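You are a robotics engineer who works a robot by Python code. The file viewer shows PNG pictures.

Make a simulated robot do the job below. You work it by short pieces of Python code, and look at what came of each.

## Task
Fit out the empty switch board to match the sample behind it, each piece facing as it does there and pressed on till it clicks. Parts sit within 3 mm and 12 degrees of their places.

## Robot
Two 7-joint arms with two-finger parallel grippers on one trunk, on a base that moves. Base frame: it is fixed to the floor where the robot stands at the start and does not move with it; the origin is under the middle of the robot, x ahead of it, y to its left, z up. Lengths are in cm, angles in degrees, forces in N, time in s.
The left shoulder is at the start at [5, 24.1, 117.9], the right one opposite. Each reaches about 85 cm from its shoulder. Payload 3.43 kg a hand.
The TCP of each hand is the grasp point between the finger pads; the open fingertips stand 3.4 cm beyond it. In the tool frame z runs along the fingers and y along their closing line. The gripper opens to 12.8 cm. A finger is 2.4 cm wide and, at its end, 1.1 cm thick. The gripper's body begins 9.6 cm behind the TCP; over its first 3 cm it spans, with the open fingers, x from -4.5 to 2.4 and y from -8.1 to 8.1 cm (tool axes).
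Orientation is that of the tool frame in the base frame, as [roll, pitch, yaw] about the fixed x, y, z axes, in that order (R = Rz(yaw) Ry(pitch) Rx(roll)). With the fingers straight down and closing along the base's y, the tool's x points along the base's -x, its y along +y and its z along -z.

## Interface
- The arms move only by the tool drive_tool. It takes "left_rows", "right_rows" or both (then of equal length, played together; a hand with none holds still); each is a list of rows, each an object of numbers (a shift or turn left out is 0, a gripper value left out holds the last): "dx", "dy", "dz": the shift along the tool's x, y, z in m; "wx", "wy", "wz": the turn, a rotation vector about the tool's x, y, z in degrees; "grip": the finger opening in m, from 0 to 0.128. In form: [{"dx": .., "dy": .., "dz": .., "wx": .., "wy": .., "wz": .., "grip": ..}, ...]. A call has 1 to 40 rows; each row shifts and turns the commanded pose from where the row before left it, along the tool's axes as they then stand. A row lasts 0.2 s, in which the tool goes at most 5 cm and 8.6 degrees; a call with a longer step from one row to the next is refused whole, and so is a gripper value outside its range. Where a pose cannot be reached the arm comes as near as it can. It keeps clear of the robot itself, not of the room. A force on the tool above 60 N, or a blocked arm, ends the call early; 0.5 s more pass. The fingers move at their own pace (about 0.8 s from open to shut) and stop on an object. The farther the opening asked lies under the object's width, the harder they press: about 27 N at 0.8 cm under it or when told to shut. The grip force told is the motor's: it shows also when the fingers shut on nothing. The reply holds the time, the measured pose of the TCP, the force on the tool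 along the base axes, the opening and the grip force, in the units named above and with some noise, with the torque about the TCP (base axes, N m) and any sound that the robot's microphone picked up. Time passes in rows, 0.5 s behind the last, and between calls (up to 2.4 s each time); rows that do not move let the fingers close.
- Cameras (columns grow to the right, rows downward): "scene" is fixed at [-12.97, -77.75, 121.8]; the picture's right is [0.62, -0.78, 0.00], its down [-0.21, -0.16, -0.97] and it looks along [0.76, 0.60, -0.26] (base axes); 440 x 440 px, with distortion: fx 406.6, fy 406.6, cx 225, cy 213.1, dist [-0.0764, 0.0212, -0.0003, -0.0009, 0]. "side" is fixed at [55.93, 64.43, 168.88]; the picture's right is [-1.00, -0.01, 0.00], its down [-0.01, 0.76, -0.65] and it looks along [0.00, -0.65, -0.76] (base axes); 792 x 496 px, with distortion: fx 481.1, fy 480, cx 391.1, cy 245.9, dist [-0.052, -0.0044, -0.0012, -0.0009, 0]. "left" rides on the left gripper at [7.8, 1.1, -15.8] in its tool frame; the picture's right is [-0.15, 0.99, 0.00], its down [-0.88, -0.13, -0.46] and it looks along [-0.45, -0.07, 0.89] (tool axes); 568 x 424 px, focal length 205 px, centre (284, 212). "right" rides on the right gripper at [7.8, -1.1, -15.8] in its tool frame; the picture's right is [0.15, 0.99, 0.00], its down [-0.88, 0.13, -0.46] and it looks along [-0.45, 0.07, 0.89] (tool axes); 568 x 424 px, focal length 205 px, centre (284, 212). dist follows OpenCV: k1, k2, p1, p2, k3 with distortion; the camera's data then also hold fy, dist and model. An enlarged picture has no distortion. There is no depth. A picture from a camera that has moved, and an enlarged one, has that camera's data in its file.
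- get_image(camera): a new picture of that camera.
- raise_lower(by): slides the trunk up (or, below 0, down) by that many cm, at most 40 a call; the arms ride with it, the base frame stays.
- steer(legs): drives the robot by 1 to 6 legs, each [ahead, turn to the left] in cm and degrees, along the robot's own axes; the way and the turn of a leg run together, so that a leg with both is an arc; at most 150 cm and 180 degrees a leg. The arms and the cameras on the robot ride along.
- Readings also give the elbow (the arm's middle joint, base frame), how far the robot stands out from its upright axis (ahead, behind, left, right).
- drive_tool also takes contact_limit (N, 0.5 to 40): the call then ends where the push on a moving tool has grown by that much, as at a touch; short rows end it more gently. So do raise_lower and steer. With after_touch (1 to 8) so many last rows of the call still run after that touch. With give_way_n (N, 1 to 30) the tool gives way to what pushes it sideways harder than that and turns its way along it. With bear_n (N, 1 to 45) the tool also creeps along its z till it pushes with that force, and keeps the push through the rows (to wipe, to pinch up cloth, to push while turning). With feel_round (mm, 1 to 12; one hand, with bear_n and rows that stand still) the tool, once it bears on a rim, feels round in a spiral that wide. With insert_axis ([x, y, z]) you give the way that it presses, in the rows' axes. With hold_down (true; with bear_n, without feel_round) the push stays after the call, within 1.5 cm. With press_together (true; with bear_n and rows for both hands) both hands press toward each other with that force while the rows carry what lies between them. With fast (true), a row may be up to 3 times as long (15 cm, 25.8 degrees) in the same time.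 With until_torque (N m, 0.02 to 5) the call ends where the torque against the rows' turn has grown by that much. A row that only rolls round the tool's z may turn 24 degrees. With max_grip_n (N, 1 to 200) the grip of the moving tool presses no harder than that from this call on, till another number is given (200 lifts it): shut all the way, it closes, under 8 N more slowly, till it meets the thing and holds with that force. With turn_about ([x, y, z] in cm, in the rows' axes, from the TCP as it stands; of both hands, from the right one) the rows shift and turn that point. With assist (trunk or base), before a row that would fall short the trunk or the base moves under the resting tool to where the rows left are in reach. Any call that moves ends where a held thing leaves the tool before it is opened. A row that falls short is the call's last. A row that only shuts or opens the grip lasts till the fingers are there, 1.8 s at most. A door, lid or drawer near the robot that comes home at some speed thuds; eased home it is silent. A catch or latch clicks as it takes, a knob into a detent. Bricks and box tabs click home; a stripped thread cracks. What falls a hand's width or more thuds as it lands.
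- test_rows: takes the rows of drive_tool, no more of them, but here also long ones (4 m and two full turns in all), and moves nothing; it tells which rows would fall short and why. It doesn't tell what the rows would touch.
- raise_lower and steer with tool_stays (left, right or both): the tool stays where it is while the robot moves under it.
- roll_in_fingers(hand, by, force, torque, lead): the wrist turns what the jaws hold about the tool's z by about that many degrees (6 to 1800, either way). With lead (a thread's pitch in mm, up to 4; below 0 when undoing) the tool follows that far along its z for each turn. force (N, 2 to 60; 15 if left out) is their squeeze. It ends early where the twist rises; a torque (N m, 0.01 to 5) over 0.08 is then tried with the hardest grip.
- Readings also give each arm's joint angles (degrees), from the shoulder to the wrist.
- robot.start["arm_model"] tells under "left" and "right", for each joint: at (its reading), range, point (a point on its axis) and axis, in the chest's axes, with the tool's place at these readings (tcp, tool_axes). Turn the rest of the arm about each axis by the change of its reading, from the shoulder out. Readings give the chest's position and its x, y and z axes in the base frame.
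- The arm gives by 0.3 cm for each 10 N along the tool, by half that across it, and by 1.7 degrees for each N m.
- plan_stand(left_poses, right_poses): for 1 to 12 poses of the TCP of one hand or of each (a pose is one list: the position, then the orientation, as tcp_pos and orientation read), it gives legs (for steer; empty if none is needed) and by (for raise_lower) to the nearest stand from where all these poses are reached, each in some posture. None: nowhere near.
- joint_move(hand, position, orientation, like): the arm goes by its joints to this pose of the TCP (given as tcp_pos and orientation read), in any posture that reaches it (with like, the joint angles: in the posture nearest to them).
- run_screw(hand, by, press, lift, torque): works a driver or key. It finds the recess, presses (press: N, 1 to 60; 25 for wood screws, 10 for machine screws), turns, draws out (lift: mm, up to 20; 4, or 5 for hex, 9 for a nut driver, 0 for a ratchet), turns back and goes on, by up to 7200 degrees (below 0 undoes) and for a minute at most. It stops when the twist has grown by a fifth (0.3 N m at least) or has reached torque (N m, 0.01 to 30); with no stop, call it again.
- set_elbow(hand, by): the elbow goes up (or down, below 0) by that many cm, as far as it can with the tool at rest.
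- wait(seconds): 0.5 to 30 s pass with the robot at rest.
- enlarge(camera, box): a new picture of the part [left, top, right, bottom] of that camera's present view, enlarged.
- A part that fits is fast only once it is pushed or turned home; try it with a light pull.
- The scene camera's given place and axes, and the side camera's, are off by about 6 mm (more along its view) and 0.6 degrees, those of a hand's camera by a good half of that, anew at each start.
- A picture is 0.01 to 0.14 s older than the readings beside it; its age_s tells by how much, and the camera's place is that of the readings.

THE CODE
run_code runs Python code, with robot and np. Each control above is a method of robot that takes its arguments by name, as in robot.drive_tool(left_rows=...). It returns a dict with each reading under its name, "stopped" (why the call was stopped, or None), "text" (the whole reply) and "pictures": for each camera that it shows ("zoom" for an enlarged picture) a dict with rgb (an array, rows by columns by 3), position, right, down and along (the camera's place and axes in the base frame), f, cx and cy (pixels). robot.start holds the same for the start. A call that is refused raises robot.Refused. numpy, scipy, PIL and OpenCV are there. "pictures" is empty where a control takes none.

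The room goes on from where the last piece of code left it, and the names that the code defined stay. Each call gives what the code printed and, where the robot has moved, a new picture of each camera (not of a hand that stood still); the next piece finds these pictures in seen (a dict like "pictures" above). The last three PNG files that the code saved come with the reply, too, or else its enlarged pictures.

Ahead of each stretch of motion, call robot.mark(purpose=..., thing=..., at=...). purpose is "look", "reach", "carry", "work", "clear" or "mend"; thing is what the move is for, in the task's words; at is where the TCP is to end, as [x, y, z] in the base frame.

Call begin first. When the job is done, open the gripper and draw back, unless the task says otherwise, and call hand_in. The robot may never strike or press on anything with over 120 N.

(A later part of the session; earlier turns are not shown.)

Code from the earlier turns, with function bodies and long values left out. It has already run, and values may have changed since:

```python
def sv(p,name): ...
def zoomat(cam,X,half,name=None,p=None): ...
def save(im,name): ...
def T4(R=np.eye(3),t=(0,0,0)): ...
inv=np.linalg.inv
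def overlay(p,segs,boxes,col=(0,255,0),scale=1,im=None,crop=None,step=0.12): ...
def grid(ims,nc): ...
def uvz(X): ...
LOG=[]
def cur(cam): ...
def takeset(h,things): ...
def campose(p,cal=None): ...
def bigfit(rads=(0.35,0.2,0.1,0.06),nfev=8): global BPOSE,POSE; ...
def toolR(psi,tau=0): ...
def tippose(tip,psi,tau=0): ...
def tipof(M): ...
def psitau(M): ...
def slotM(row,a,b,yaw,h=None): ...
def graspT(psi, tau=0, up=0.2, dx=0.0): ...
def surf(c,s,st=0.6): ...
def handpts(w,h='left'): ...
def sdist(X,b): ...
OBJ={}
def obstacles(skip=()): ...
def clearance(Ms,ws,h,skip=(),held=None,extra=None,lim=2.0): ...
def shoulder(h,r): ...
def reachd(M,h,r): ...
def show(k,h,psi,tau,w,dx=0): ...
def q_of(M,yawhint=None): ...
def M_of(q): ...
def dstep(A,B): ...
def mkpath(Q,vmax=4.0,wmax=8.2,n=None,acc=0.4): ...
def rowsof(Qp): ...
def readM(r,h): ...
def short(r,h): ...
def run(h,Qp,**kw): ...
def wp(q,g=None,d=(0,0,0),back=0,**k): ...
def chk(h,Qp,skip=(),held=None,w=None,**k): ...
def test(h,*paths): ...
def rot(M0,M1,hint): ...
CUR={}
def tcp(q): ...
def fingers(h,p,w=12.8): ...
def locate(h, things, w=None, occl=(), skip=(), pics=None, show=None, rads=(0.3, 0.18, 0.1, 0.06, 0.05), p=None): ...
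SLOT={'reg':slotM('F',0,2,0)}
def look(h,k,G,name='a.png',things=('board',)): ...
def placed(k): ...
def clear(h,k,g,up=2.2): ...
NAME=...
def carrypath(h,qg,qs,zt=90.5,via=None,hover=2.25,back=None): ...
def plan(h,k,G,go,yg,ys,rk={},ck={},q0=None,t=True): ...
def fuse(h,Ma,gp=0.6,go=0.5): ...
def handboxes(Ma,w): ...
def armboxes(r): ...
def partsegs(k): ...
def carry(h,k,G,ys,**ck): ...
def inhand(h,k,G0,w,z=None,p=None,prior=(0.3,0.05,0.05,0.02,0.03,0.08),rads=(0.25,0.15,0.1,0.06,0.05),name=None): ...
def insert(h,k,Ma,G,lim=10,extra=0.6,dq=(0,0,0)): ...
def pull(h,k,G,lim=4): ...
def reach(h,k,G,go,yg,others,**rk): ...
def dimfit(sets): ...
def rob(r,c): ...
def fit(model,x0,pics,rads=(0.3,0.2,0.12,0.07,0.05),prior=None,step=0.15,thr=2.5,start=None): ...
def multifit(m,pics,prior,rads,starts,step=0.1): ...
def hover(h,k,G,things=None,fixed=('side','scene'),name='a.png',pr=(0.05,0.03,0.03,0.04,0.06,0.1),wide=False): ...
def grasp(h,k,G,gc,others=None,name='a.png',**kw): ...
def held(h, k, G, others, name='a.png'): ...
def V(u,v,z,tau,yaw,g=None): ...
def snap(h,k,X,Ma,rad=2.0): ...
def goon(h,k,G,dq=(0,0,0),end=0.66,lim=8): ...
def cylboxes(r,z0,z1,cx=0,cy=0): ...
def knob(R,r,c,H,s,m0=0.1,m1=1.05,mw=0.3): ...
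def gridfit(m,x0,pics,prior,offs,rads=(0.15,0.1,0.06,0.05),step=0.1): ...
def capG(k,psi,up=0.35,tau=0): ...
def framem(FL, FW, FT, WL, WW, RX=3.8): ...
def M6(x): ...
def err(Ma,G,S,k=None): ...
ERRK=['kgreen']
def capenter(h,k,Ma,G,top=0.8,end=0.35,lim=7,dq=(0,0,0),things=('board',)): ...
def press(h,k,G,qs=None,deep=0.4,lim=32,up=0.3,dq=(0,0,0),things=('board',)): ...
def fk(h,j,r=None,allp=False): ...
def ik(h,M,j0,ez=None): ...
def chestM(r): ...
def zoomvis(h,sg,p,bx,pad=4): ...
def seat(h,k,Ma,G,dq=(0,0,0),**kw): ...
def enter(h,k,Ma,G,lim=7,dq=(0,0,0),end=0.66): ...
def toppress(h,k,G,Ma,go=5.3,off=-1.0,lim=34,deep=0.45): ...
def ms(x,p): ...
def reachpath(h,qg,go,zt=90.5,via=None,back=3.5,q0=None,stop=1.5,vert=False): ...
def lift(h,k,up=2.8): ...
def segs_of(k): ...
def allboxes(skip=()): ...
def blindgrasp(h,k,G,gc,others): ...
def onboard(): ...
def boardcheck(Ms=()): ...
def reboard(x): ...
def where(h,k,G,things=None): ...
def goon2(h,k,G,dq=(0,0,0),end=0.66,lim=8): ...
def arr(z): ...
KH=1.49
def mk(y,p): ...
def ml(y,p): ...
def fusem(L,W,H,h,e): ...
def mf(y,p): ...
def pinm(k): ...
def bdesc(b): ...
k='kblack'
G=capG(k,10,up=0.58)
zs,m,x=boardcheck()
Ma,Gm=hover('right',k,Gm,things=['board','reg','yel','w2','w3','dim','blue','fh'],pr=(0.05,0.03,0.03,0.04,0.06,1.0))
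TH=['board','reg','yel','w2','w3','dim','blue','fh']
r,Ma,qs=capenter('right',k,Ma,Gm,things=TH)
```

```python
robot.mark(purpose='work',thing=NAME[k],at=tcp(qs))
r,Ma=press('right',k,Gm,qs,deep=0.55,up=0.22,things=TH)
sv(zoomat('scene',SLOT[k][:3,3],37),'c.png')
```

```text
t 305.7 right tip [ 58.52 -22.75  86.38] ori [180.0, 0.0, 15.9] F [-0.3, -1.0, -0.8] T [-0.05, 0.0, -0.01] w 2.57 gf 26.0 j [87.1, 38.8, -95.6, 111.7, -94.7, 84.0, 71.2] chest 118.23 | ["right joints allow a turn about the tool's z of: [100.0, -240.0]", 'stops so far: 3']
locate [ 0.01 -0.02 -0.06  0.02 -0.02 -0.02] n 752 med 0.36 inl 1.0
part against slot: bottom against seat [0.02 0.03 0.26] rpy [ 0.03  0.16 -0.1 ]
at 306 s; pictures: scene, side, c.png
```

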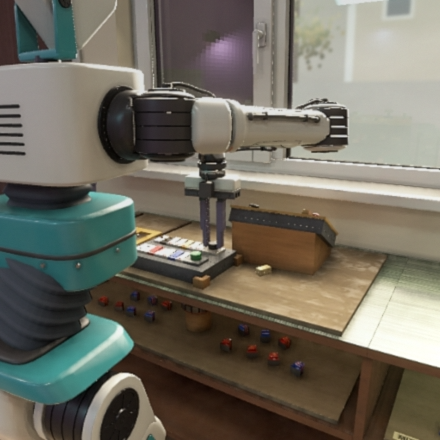

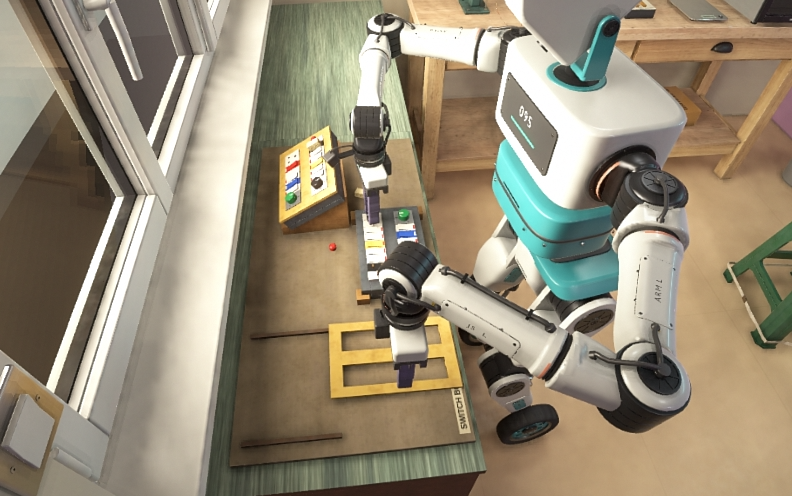

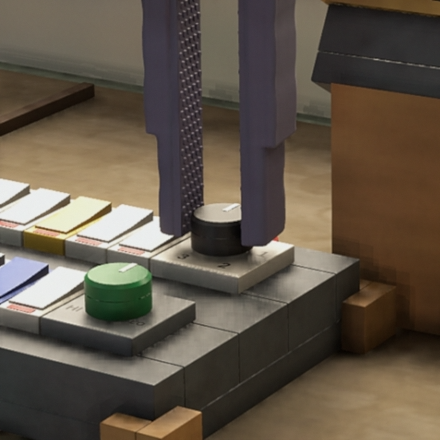

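```python
print(r['text'][-600:])
Ma,Gm2=hover('right',k,Gm,things=TH,pr=(0.05,0.03,0.1,0.04,0.06,1.0))
print(uvz(CUR['right'][:3]),uvz(qs[:3]))
```

```text
ght_contact_force: [-0.3, -1.0, -0.8]
right_mean force: [-1.38, -1.39, -1.71]
right_wrist_torque: [-0.05, 0.0, -0.01]
right_grip_width: 2.57
right_grip_force: 26.0
right_joint angles: [87.1, 38.8, -95.6, 111.7, -94.7, 84.0, 71.2]
right_elbow: [57.26, -46.0, 116.62]
right joints allow a turn about the tool's z of: [100.0, -240.0]
trunk travel left (down, up): [-35.0, 5.1]
robot x, y, heading: [17.53, -12.36, 13.7]
stands out: [50.9, 28.0, 56.3, 48.0]
chest position: [17.63, -12.59, 118.23]
chest axes: [[0.9704, 0.2417, 0.0002], [-0.2417, 0.9704, 0.0001], [-0.0001, -0.0001, 1.0]]
stops so far: 3
locate [ 0.01 -0.02 -0.06  0.02 -0.02 -0.02] n 750 med 0.36 inl 1.0
all cams [ 0.01 -0.   -0.04  0.    0.01  0.13] {'n': 314, 'tot': 328, 'med': 0.34, 'inl': 0.95, 'good': 299}
part against slot: bottom against seat [0.02 0.04 0.29] rpy [ 0.03  0.15 -0.23]
[ 58.40085363 -22.75275696  86.37968944] [ 58.40085363 -22.75275696  86.15968944]
at 306 s; pictures: a.png
```

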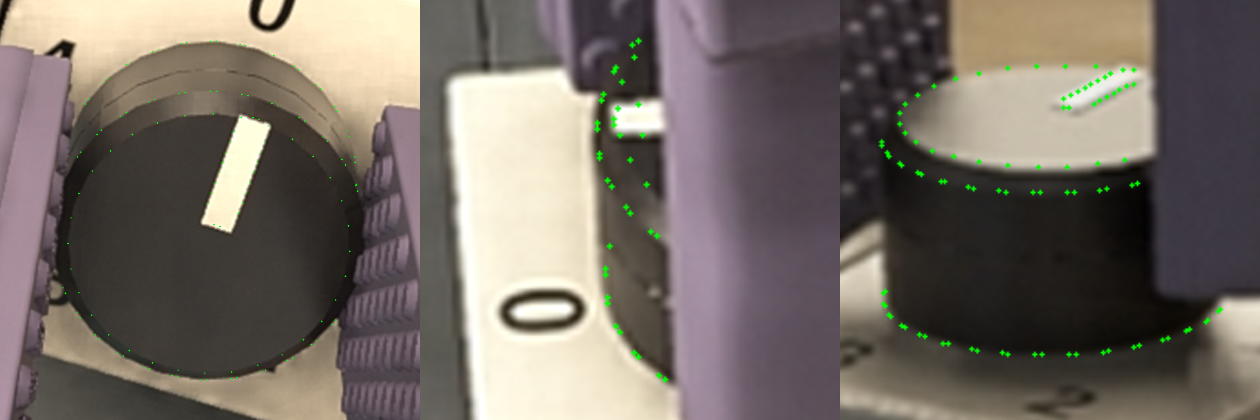

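```python
def push(h,k,G,qs,deep,lim=36,things=('board',),step=0.2):
    q=CUR[h].copy();z0=q[2]-qs[2];n=int(np.ceil((z0+deep)/step));zs=list(np.linspace(z0,-deep,n+1)[1:])
    r=run(h,np.array([q]+[wp(q,z=qs[2]+z) for z in zs]),contact_limit=lim)
    Ma=where(h,k,G,things);return r,Ma
r,Ma=push('right',k,Gm,qs,0.85,things=TH)
sv(zoomat('scene',SLOT[k][:3,3],37),'c.png')
```

```text
t 307.3 right tip [ 58.36 -22.63  86.15] ori [179.8, 0.0, 16.1] F [-3.6, -4.7, 18.4] T [-0.19, 0.15, 0.01] w 2.59 gf 26.5 j [86.7, 38.6, -95.7, 111.4, -95.2, 83.9, 71.1] chest 118.15 | ["right joints allow a turn about the tool's z of: [100.0, -240.0]", 'heard: snap', 'stops so far: 3']
locate [-0.02  0.    0.08  0.03 -0.02 -0.11] n 739 med 0.46 inl 1.0
part against slot: bottom against seat [ 0.   -0.    0.03] rpy [-0.16 -0.    0.06]
at 307 s; pictures: scene, side, c.png
```

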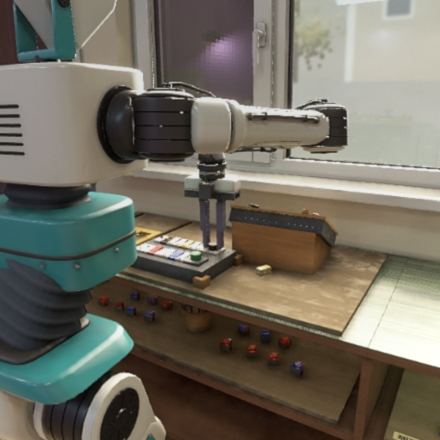

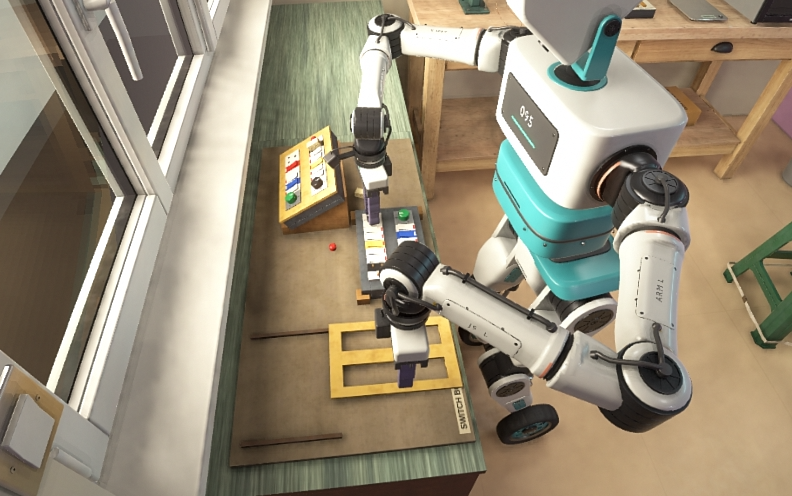

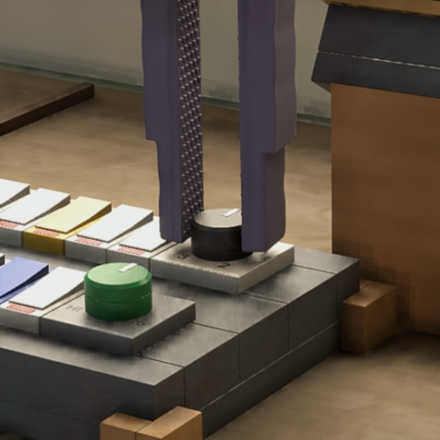

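```python
def tug(h,k,G,qs,up=0.18,things=('board',)):
    q=CUR[h].copy();z0=q[2]-qs[2];zs=[z0/2,-0.05,up*0.6,up,up,up]
    r=run(h,np.array([q]+[wp(q,z=qs[2]+z) for z in zs]));print('mean force',r.get(h+'_mean force'))
    Ma=where(h,k,G,things);return r,Ma
r,Ma=tug('right',k,Gm,qs,things=TH)
```

```text
t 308.6 right tip [ 58.41 -22.67  86.37] ori [180.0, 0.2, 16.1] F [-2.2, 0.3, -0.6] T [-0.04, 0.02, 0.04] w 2.57 gf 26.3 j [86.9, 38.7, -95.4, 111.6, -94.9, 84.1, 71.2] chest 118.23 | ["right joints allow a turn about the tool's z of: [100.0, -240.0]", 'heard: pop', 'stops so far: 3']
mean force [-1.28, -0.91, -1.01]
locate [ 0.02 -0.03  0.    0.01 -0.02 -0.08] n 745 med 0.42 inl 1.0
part against slot: bottom against seat [0.05 0.03 0.21] rpy [-0.01  0.19 -0.02]
at 309 s; pictures: scene, side, 1001_zoom.png, 1002_zoom.png, 1003_zoom.png
```

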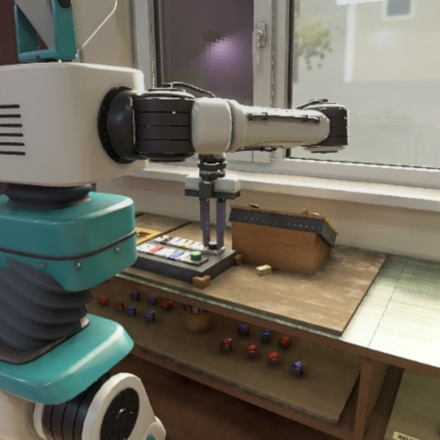

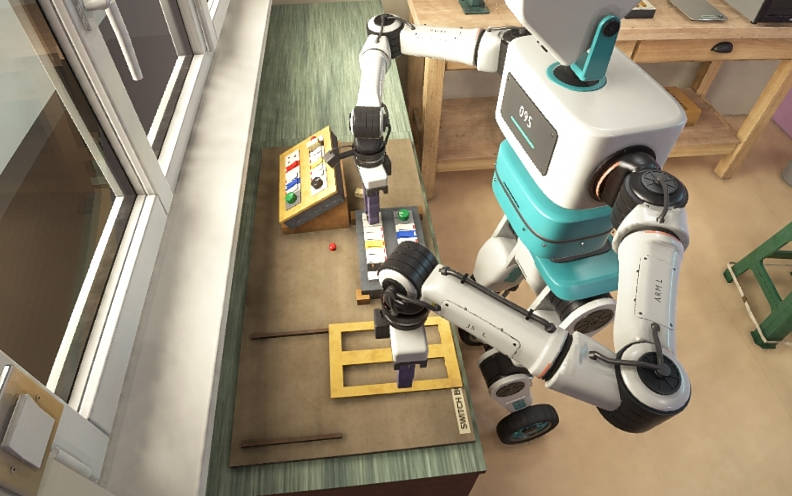

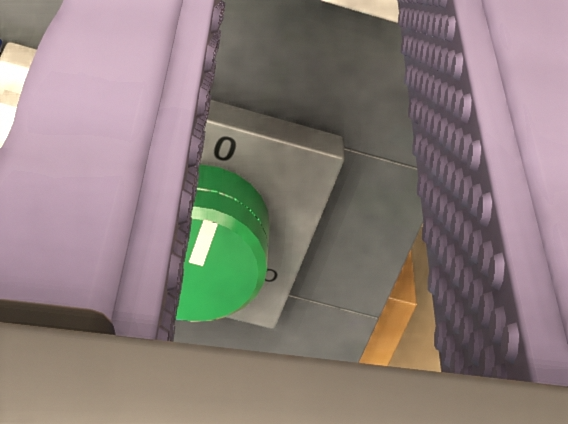

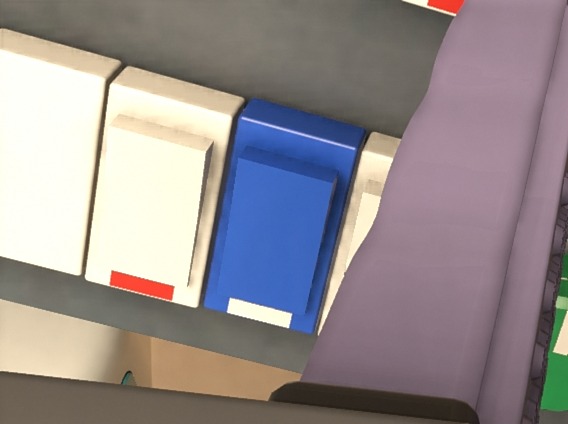

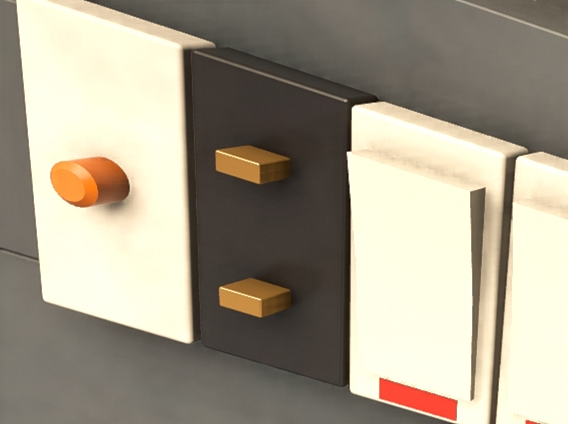

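```python
z=zoomat('scene',SLOT[k][:3,3],37);z2=zoomat('side',SLOT[k][:3,3],41)
bx=allboxes((k,))+handboxes(Ma,2.6)
sg=np.vstack([segs_of(t) for t in('reg','w2','w3','dim','board')])
save(grid([overlay(z,sg,bx,scale=2,crop=800),overlay(z2,sg,bx,scale=2,crop=800)],2),'a.png');sv(z,'c.png')
zs,m,x=boardcheck()
print([(round(r_['time'],1) if 'time' in r_ else None,[l for l in r_['text'].split('\n') if 'heard' in l]) for r_ in LOG if 'heard' in r_['text']])
```

```text
board moved by [0.008 0.01  0.013] 0.13 {'n': 1077, 'tot': 1205, 'med': 0.4, 'inl': 0.86, 'good': 930}
[(None, ['heard: snap']), (None, ['heard: snap']), (None, ['heard: snap']), (None, ['heard: snap']), (None, ['heard: snap']), (None, ['heard: snap']), (None, ['heard: snap']), (None, ['heard: snap']), (None, ['heard: snap']), (None, ['heard: snap']), (None, ['heard: snap']), (None, ['heard: snap']), (None, ['heard: snap']), (None, ['heard: snap']), (None, ['heard: snap']), (None, ['heard: snap']), (None, ['heard: snap']), (None, ['heard: pop'])]
at 309 s; pictures: a.png, c.png
```

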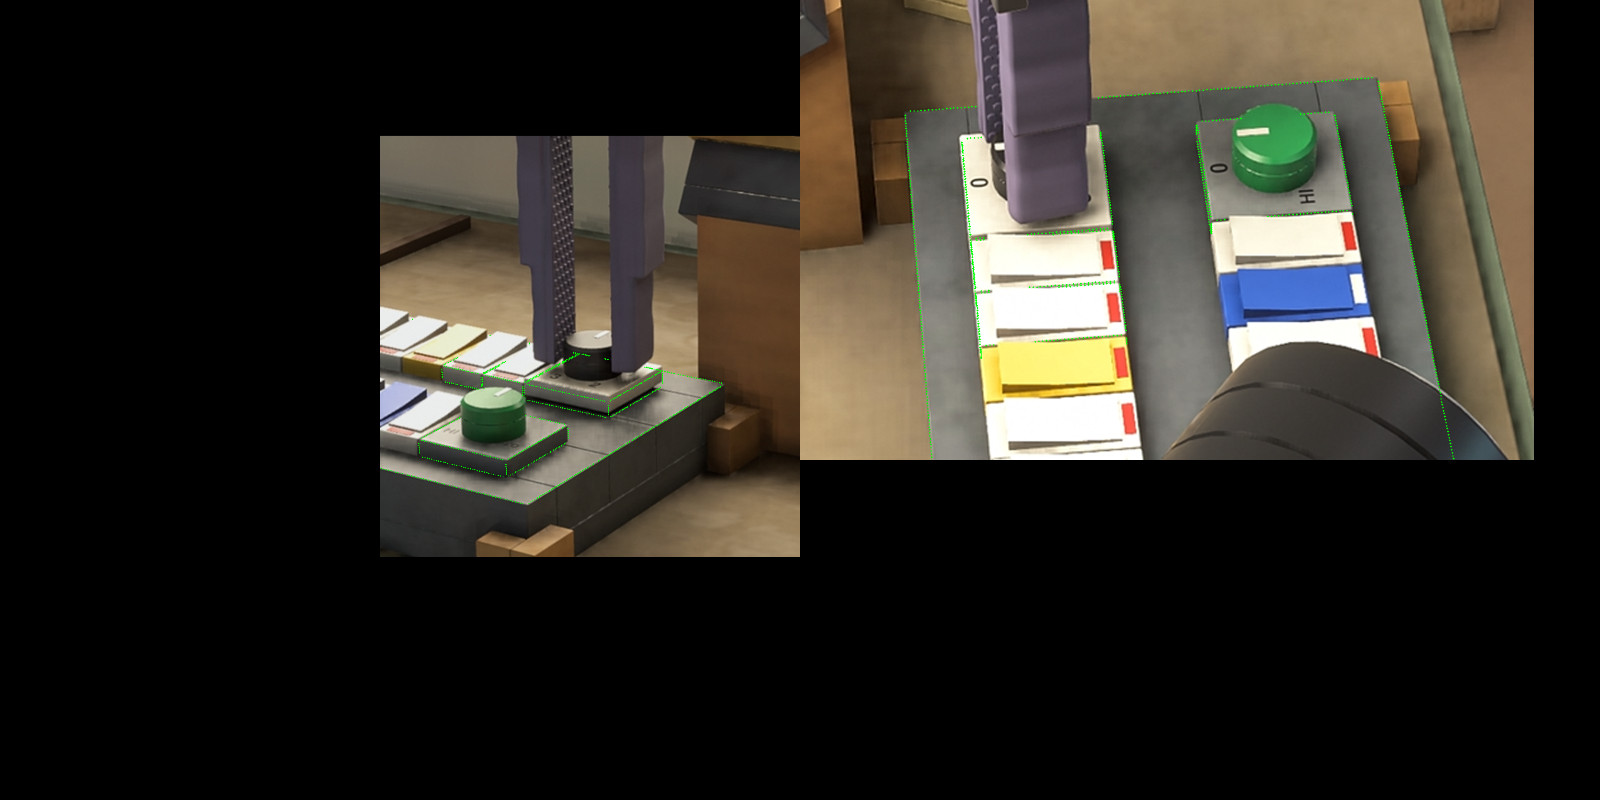

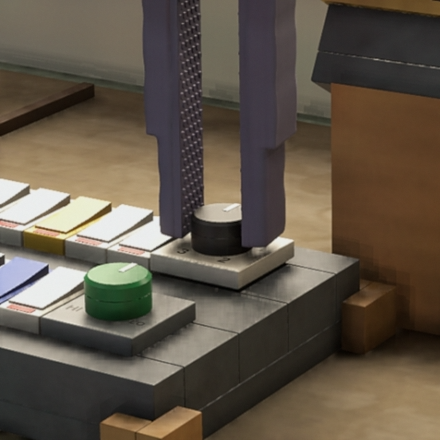

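```python
for i,r_ in enumerate(LOG):
    if 'heard' in r_['text']:
        for j in (i,i+1):
            if j>=len(LOG): continue
            q_=LOG[j];t=[l for l in q_['text'].split('\n') if l.startswith('time')]
            for h in('left','right'):
                p_=np.array(q_[h+'_tcp_pos']);u=uvz(p_)
                if abs(u[0]-54.5)<8 and abs(u[1]+14.8)<13 and p_[2]<92:
                    print(j,t,h,u.round(2),'F',q_[h+'_contact_force'],'mean',q_.get(h+'_mean force'),'w',q_[h+'_grip_width'],[l for l in q_['text'].split('\n') if 'heard' in l])
        print()
```

```text
7 [] left [ 59.05 -22.71  88.55] F [-0.6, -0.1, 0.5] mean None w 4.33 ['heard: snap']
8 [] left [ 59.05 -22.71  88.55] F [-0.2, 0.3, -1.3] mean None w 4.33 []

14 [] left [ 50.66 -14.76  88.36] F [-0.3, -1.3, -5.3] mean [0.59, -1.35, -5.24] w 2.08 ['heard: snap']
15 [] left [ 50.69 -14.68  90.82] F [0.5, -1.1, -0.2] mean None w 3.37 []

20 [] left [ 57.54 -10.16  88.61] F [1.5, -2.0, 1.8] mean [1.89, -1.82, 2.35] w 2.09 ['heard: snap']
21 [] left [ 57.54 -10.16  88.61] F [0.1, 0.0, -0.1] mean None w 2.09 []

28 [] left [ 50.84 -22.75  88.28] F [1.7, 1.6, -1.2] mean [2.1, 1.49, -1.96] w 4.31 ['heard: snap']
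29 [] left [ 50.86 -22.73  90.57] F [0.1, -0.1, 0.7] mean None w 5.53 []

34 [] left [ 58.96 -14.91  88.52] F [-0.4, 0.5, -4.5] mean [0.41, -0.34, -4.23] w 2.1 ['heard: snap']
35 [] left [ 59.61 -14.84  90.72] F [-1.0, -0.2, 0.6] mean None w 3.07 []

40 [] left [58.43 -7.8  88.19] F [-1.7, -1.1, -4.5] mean [0.01, -0.45, -4.02] w 4.37 ['heard: snap']
41 [] left [58.35 -7.82 90.72] F [-0.9, 0.5, -0.9] mean None w 5.38 []

46 [] left [ 50.78 -12.36  88.33] F [0.6, -3.8, -5.2] mean [0.09, -3.17, -4.53] w 4.4 ['heard: snap']
47 [] left [ 50.72 -12.24  90.63] F [0.6, 0.1, 0.8] mean None w 5.37 []

58 [] left [ 57.48 -12.49  89.23] F [-2.6, 2.7, 15.2] mean None w 0.01 ['heard: snap']
59 [] left [ 57.44 -12.44  91.28] F [0.0, -0.1, -0.8] mean None w 0.01 []

64 [] left [ 50.86 -22.51  89.26] F [-1.9, -1.6, -2.4] mean [-0.59, -1.33, -2.71] w 2.6 ['heard: snap']

72 [] right [58.38 -5.68 88.54] F [0.9, -0.7, -4.0] mean [-0.22, -0.08, -3.98] w 4.39 ['heard: snap']
73 [] right [58.45 -5.46 90.92] F [0.1, 0.3, 0.0] mean None w 5.39 []

79 [] right [ 49.63 -17.06  89.26] F [-2.4, -2.4, 13.1] mean None w 0.0 ['heard: snap']
80 [] right [ 49.77 -17.11  91.69] F [-0.1, -0.3, -0.1] mean None w 0.0 []

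85 [] right [ 50.84 -10.66  88.49] F [0.6, 0.9, -5.5] mean [-0.09, 0.39, -5.61] w 4.39 ['heard: snap']
86 [] right [ 50.76 -10.97  91.04] F [0.3, 0.4, 0.0] mean None w 5.41 []

91 [] right [ 58.42 -18.08  88.59] F [2.0, 2.1, -4.8] mean [1.72, 2.43, -4.43] w 4.37 ['heard: snap']
92 [] right [ 58.27 -19.56  90.83] F [0.3, 0.3, 0.1] mean None w 5.39 []

98 [] right [ 57.37 -19.4   89.24] F [-2.5, -3.4, 12.2] mean None w 0.0 ['heard: snap']
99 [] right [ 57.22 -19.33  91.49] F [-0.2, 0.6, 0.1] mean None w 0.0 []

105 [] right [50.89 -6.9  88.6 ] F [-2.6, 1.9, -6.6] mean [-2.76, 1.53, -5.83] w 4.38 ['heard: snap']
106 [] right [50.92 -6.93 88.46] F [-2.7, 1.9, -4.1] mean None w 4.38 []

115 [] right [ 49.85 -19.35  89.3 ] F [-2.9, -2.5, 12.7] mean None w 0.04 ['heard: snap']
116 [] right [ 50.07 -19.44  91.61] F [0.0, -0.1, 0.1] mean None w 0.04 []

122 [] right [ 58.35 -22.62  89.55] F [-3.6, -4.7, 18.4] mean None w 2.59 ['heard: snap']
123 [] right [ 58.42 -22.66  89.77] F [-2.2, 0.3, -0.6] mean [-1.28, -0.91, -1.01] w 2.57 ['heard: pop']

123 [] right [ 58.42 -22.66  89.77] F [-2.2, 0.3, -0.6] mean [-1.28, -0.91, -1.01] w 2.57 ['heard: pop']
at 309 s; pictures: none, as the robot has not moved
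```

```python
q=CUR['right'].copy();robot.mark(purpose='mend',thing=NAME['reg'],at=tcp(qs))
P=np.array([q]+[wp(q,z=qs[2]+z) for z in (0.4,0.7,0.95,1.05,1.05,0.9,0.7,0.5,0.35)])
r=run('right',P,contact_limit=7)
Ma=where('right',k,Gm,['board','yel','w2','w3','dim','blue','fh'])
sv(zoomat('scene',SLOT[k][:3,3],37),'c.png')
```

```text
t 310.8 right tip [ 58.5  -22.7   86.42] ori [180.0, 0.1, 16.0] F [-0.3, 0.0, -0.7] T [-0.02, 0.0, 0.01] w 2.57 gf 26.5 j [86.9, 38.8, -95.2, 111.8, -94.9, 84.3, 71.3] chest 118.22 | ["right joints allow a turn about the tool's z of: [100.0, -240.0]", 'stops so far: 3']
locate [ 0.03  0.02 -0.04 -0.   -0.03 -0.14] n 674 med 0.35 inl 1.0
part against slot: bottom against seat [0.03 0.03 0.32] rpy [ 0.04  0.08 -0.07]
at 311 s; pictures: scene, side, c.png
```

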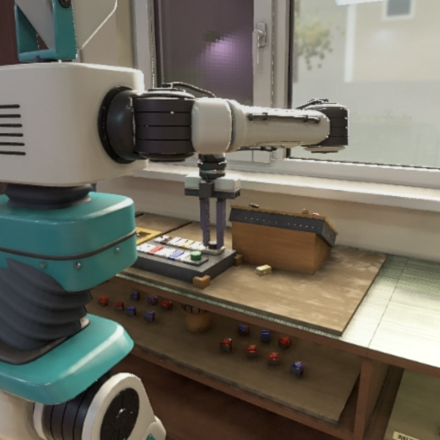

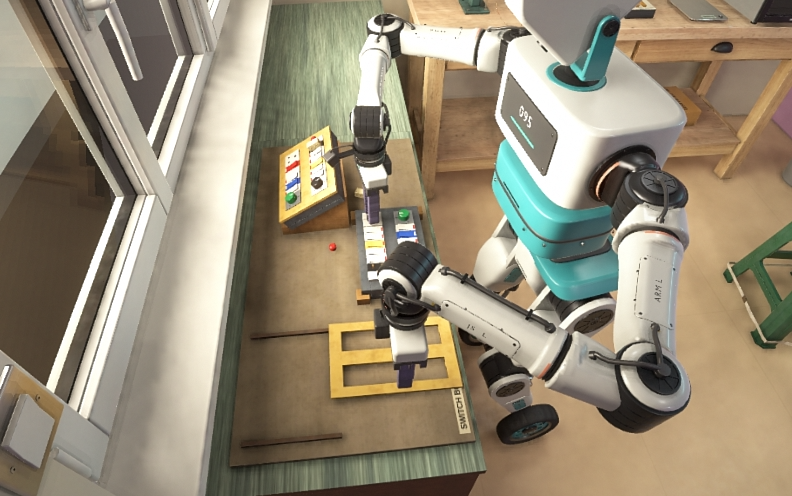

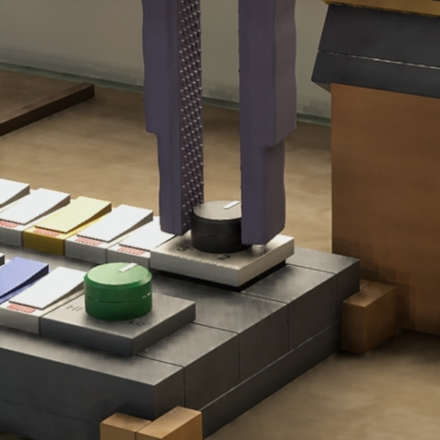

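```python
robot.mark(purpose='work',thing=NAME['reg'],at=tcp(qs))
TH2=['board','yel','w2','w3','dim','blue','fh']
r,Ma=push('right',k,Gm,qs,0.85,things=TH2)
sv(zoomat('scene',SLOT[k][:3,3],37),'c.png')
```

```text
t 312.3 right tip [ 58.51 -22.7   86.17] ori [179.6, 0.0, 16.2] F [-3.8, -4.3, 18.1] T [-0.17, 0.11, 0.04] w 2.57 gf 25.8 j [86.4, 38.5, -95.4, 111.3, -95.4, 84.1, 71.1] chest 118.32 | ["right joints allow a turn about the tool's z of: [100.0, -240.0]", 'stops so far: 3']
locate [ 0.    0.08  0.05  0.03 -0.05 -0.07] n 666 med 0.31 inl 1.0
part against slot: bottom against seat [ 0.03  0.04 -0.01] rpy [-0.19  0.08 -0.08]
at 312 s; pictures: scene, right, side, c.png
```

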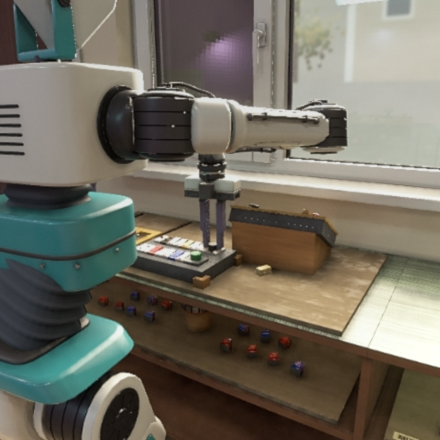

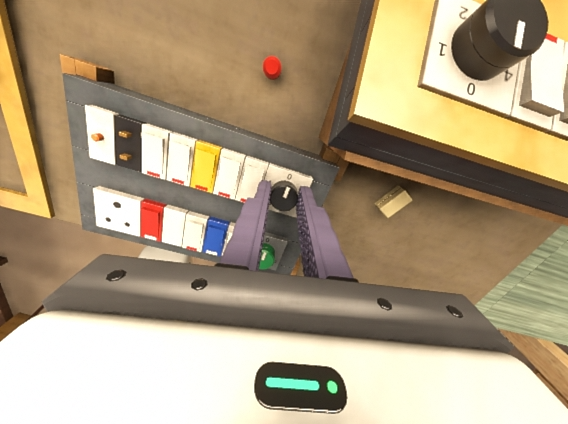

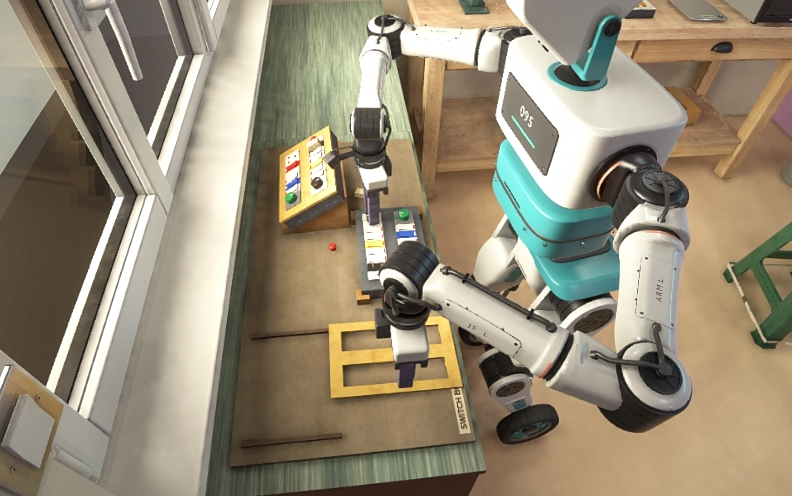

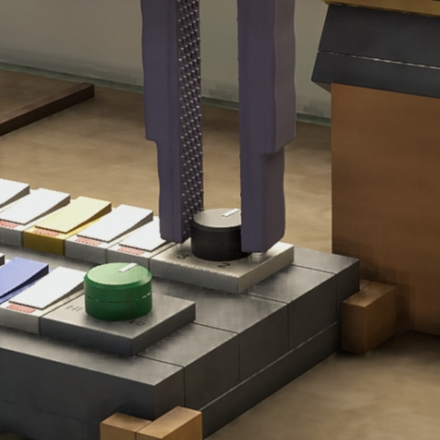

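```python
q=CUR['right'].copy()
P=np.array([q]+[wp(q,d=(-0.1*t,-0.11*t,-0.5*t)) for t in(0.35,0.7,1.0)])
r=run('right',P,contact_limit=20)
Ma=where('right',k,Gm,TH2)
sv(zoomat('scene',SLOT[k][:3,3],37),'c.png')
```

```text
t 313.2 right tip [ 58.56 -22.6   86.01] ori [-179.8, -0.3, 16.2] F [-1.6, -5.3, 26.1] T [0.04, 0.05, 0.09] w 2.58 gf 26.4 j [86.1, 38.9, -95.4, 111.7, -96.1, 83.6, 71.1] chest 118.32 | ["right joints allow a turn about the tool's z of: [100.0, -240.0]", 'stops so far: 3']
locate [ 0.05 -0.1  -0.05 -0.01 -0.03 -0.07] n 634 med 0.26 inl 1.0
part against slot: bottom against seat [ 0.06  0.06 -0.2 ] rpy [ 0.21 -0.4   0.  ]
at 313 s; pictures: scene, side, c.png
```

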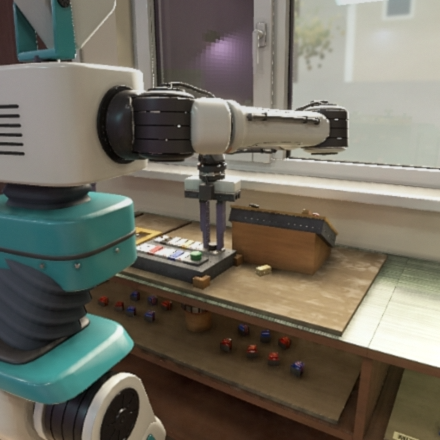

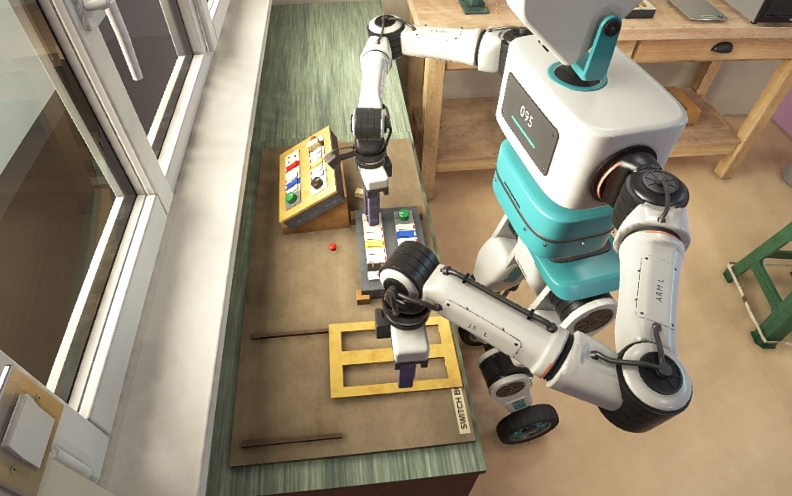

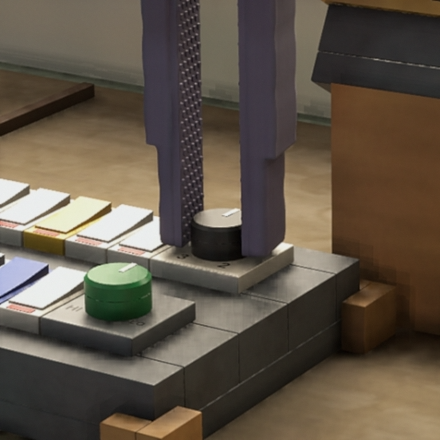

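```python
q=CUR['right'].copy();qa=q_of(Ma,q[5]);print(uvz(q[:3]),uvz(qa[:3]),uvz(qs[:3]))
robot.mark(purpose='mend',thing=NAME['reg'],at=tcp(wp(qs,d=(0,0,2.5))))
# ease off to no load, then a slow start of the lift
q0=q.copy();q0[:2]=qs[:2]
r=run('right',np.array([q,wp(0.5*(q+q0),z=qa[2]-0.65),wp(q0,z=qa[2]-0.25),wp(q0,z=qa[2]-0.06)]))
q=CUR['right'].copy()
r=run('right',np.array([q]+[wp(q,d=(0,0,z)) for z in(0.08,0.16,0.26,0.45,0.8,1.25,1.7,2.15,2.5,2.65)]),contact_limit=4)
sv(zoomat('scene',SLOT[k][:3,3],37),'c.png')
```

```text
[ 58.30085363 -22.86275696  84.80968944] [ 58.46026765 -22.69358683  85.95583993] [ 58.40085363 -22.75275696  86.15968944]
t 314.0 right tip [ 58.57 -22.6   86.03] ori [179.9, -0.2, 16.1] F [1.7, -1.6, 2.6] T [-0.04, -0.08, 0.05] w 2.55 gf 26.0 j [86.2, 38.7, -95.3, 111.7, -95.8, 84.0, 71.4] chest 118.21 | ["right joints allow a turn about the tool's z of: [100.0, -240.0]", 'stops so far: 3']
t 316.4 right tip [ 58.57 -22.73  88.47] ori [-180.0, 0.1, 16.0] F [0.3, -0.2, 0.1] T [0.02, -0.01, 0.02] w 2.55 gf 25.5 j [91.6, 39.1, -95.3, 112.3, -90.4, 85.5, 71.1] chest 117.44 | ["right joints allow a turn about the tool's z of: [100.0, -240.0]", 'stops so far: 3']
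at 316 s; pictures: scene, right, side, c.png
```

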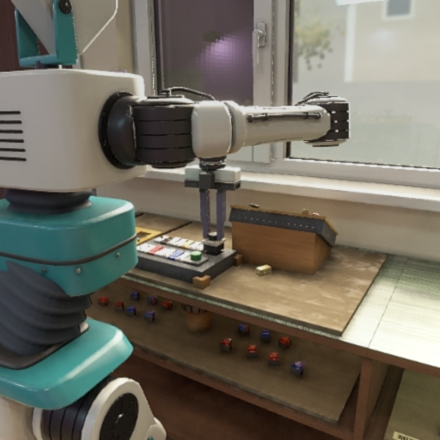

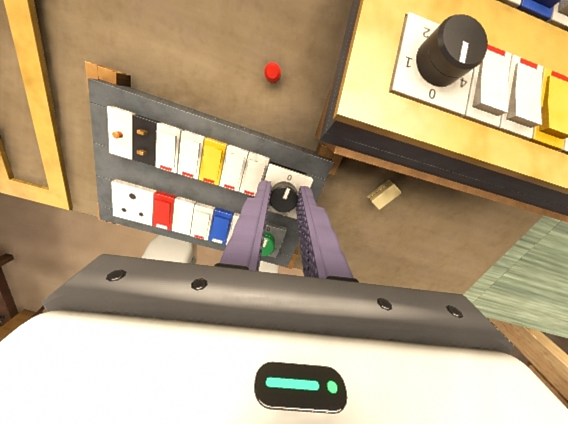

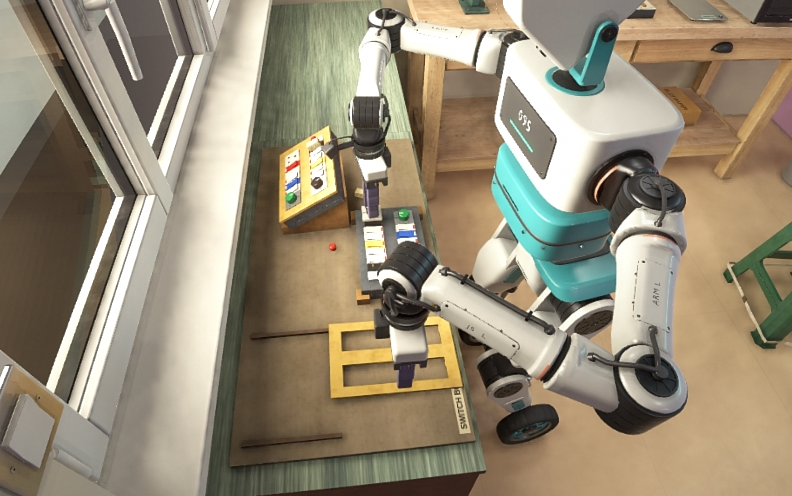

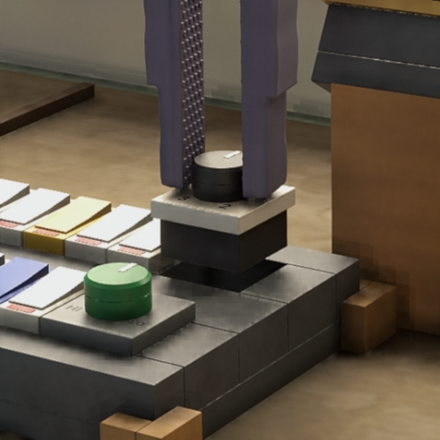

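```python
Gr=T4(np.eye(3),(0,0,KH-0.22))@Gm
Mh=M_of(CUR['right'])
OBJ['reg']=(Mh@inv(Gr),OBJ['reg'][1]);OBJ['kblack']=(OBJ['reg'][0]@T4(np.eye(3),(0,0,KH)),OBJ['kblack'][1])
print(onboard())
zs,m,x=boardcheck()
if 'reg' not in onboard(): reboard(x)
ERRK[0]='reg'
Ma,Gr=hover('right','reg',Gr,things=TH2,pr=(0.08,0.08,0.1,0.2,0.2,0.5))
```

```text
['w1', 'w2', 'sock', 'ind', 'w3', 'red', 'w4', 'yel', 'blank', 'dim', 'w5', 'fh', 'w6', 'blue', 'kgreen']
board moved by [0.009 0.014 0.011] 0.05 {'n': 987, 'tot': 1075, 'med': 0.34, 'inl': 0.88, 'good': 869}
locate [ 0.03 -0.04  0.09  0.03 -0.01 -0.1 ] n 707 med 0.3 inl 1.0
all cams [-0.05  0.    0.02  0.06 -0.33 -0.17] {'n': 873, 'tot': 906, 'med': 0.43, 'inl': 0.89, 'good': 779}
part against slot: body bottom [ 0.05 -0.02  0.78] rpy [-0.01  0.4   0.11]
at 316 s; pictures: a.png
```

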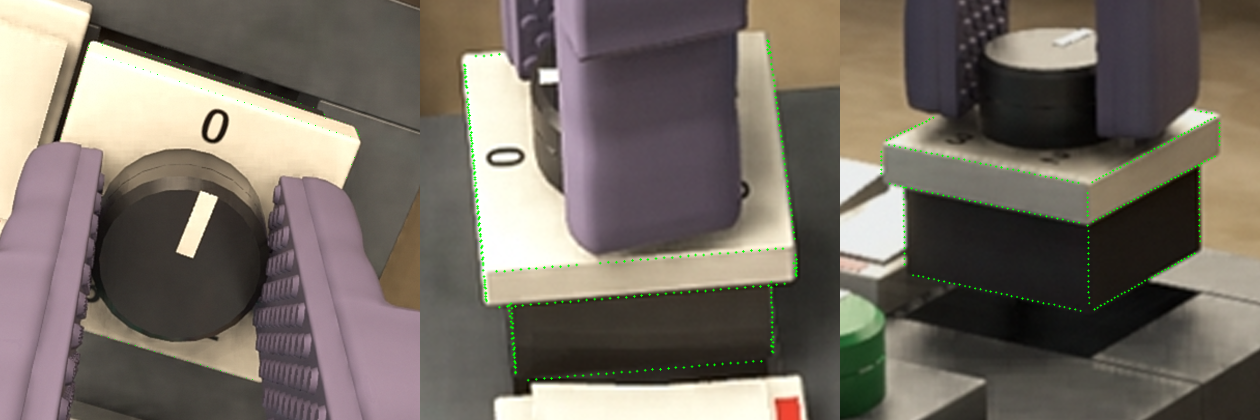

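```python
r,Ma,qs=enter('right','reg',Ma,Gr,lim=9,end=0.45)
sv(zoomat('scene',SLOT['reg'][:3,3],37),'c.png')
```

```text
t 318.7 right tip [ 58.44 -22.66  86.37] ori [-179.9, -0.4, 16.0] F [-0.4, -0.4, 0.3] T [-0.02, -0.01, -0.02] w 2.55 gf 25.6 j [89.3, 39.0, -96.7, 112.7, -93.7, 83.4, 71.9] chest 117.44 | ["right joints allow a turn about the tool's z of: [100.0, -240.0]", 'stops so far: 3']
locate [ 0.12 -0.03  0.01  0.01  0.01 -0.02] n 663 med 0.45 inl 1.0
part against slot: body bottom [-0.07  0.06 -1.39] rpy [ 0.13 -0.07  0.06]
at 319 s; pictures: scene, right, side, c.png
```

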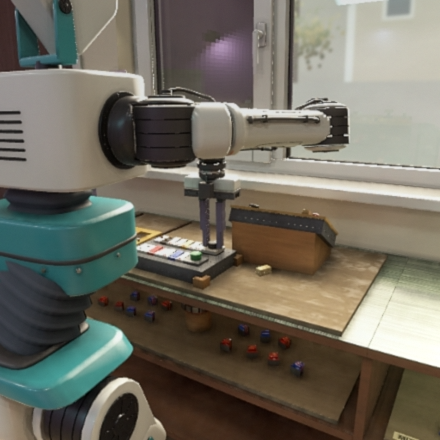

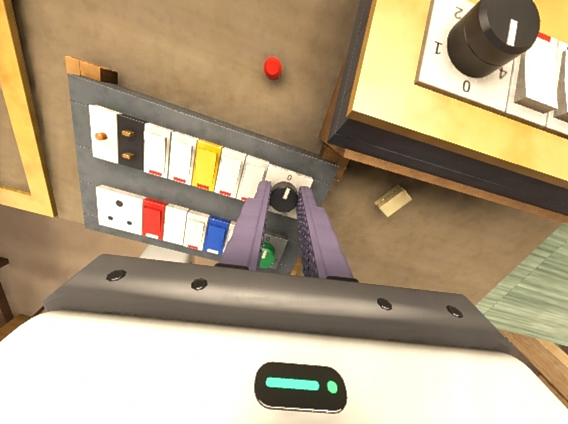

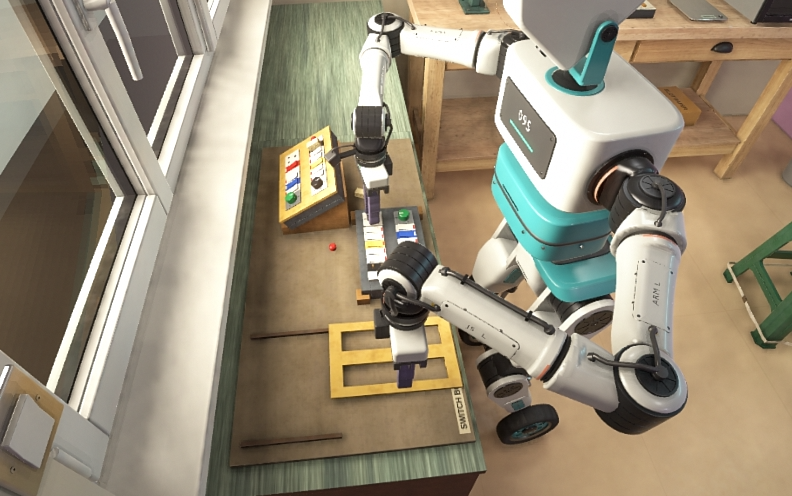

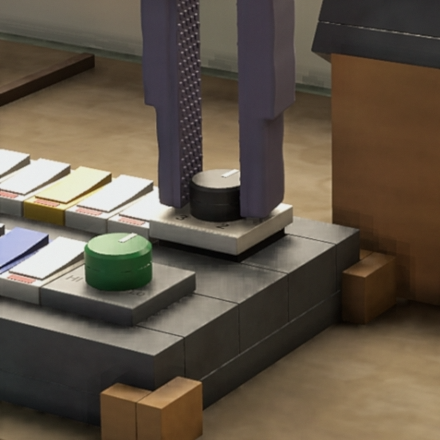

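```python
robot.mark(purpose='work',thing=NAME['reg'],at=tcp(qs))
q=CUR['right'].copy();z0=q[2]-qs[2];print(z0)
zs=np.linspace(z0,-0.85,8)[1:]
r=run('right',np.array([q]+[wp(q,d=(0.02*min(z,0),0.1*min(z,0),0),z=qs[2]+z) for z in zs]),contact_limit=34)
Ma=where('right','reg',Gr,TH2)
sv(zoomat('scene',SLOT['reg'][:3,3],37),'c.png')
```

```text
0.42905279004463637
t 320.5 right tip [ 58.55 -22.69  85.93] ori [-179.8, -0.7, 16.0] F [-0.4, -3.4, 19.7] T [-0.11, 0.1, 0.02] w 2.55 gf 25.8 j [88.6, 39.0, -96.9, 112.4, -94.4, 82.8, 71.7] chest 117.33 | ["right joints allow a turn about the tool's z of: [100.0, -240.0]", 'stops so far: 3']
locate [ 0.01  0.07  0.06  0.01 -0.04 -0.05] n 652 med 0.26 inl 1.0
part against slot: body bottom [ 0.01  0.06 -1.8 ] rpy [ 0.31 -0.24  0.02]
at 321 s; pictures: scene, right, side, c.png
```

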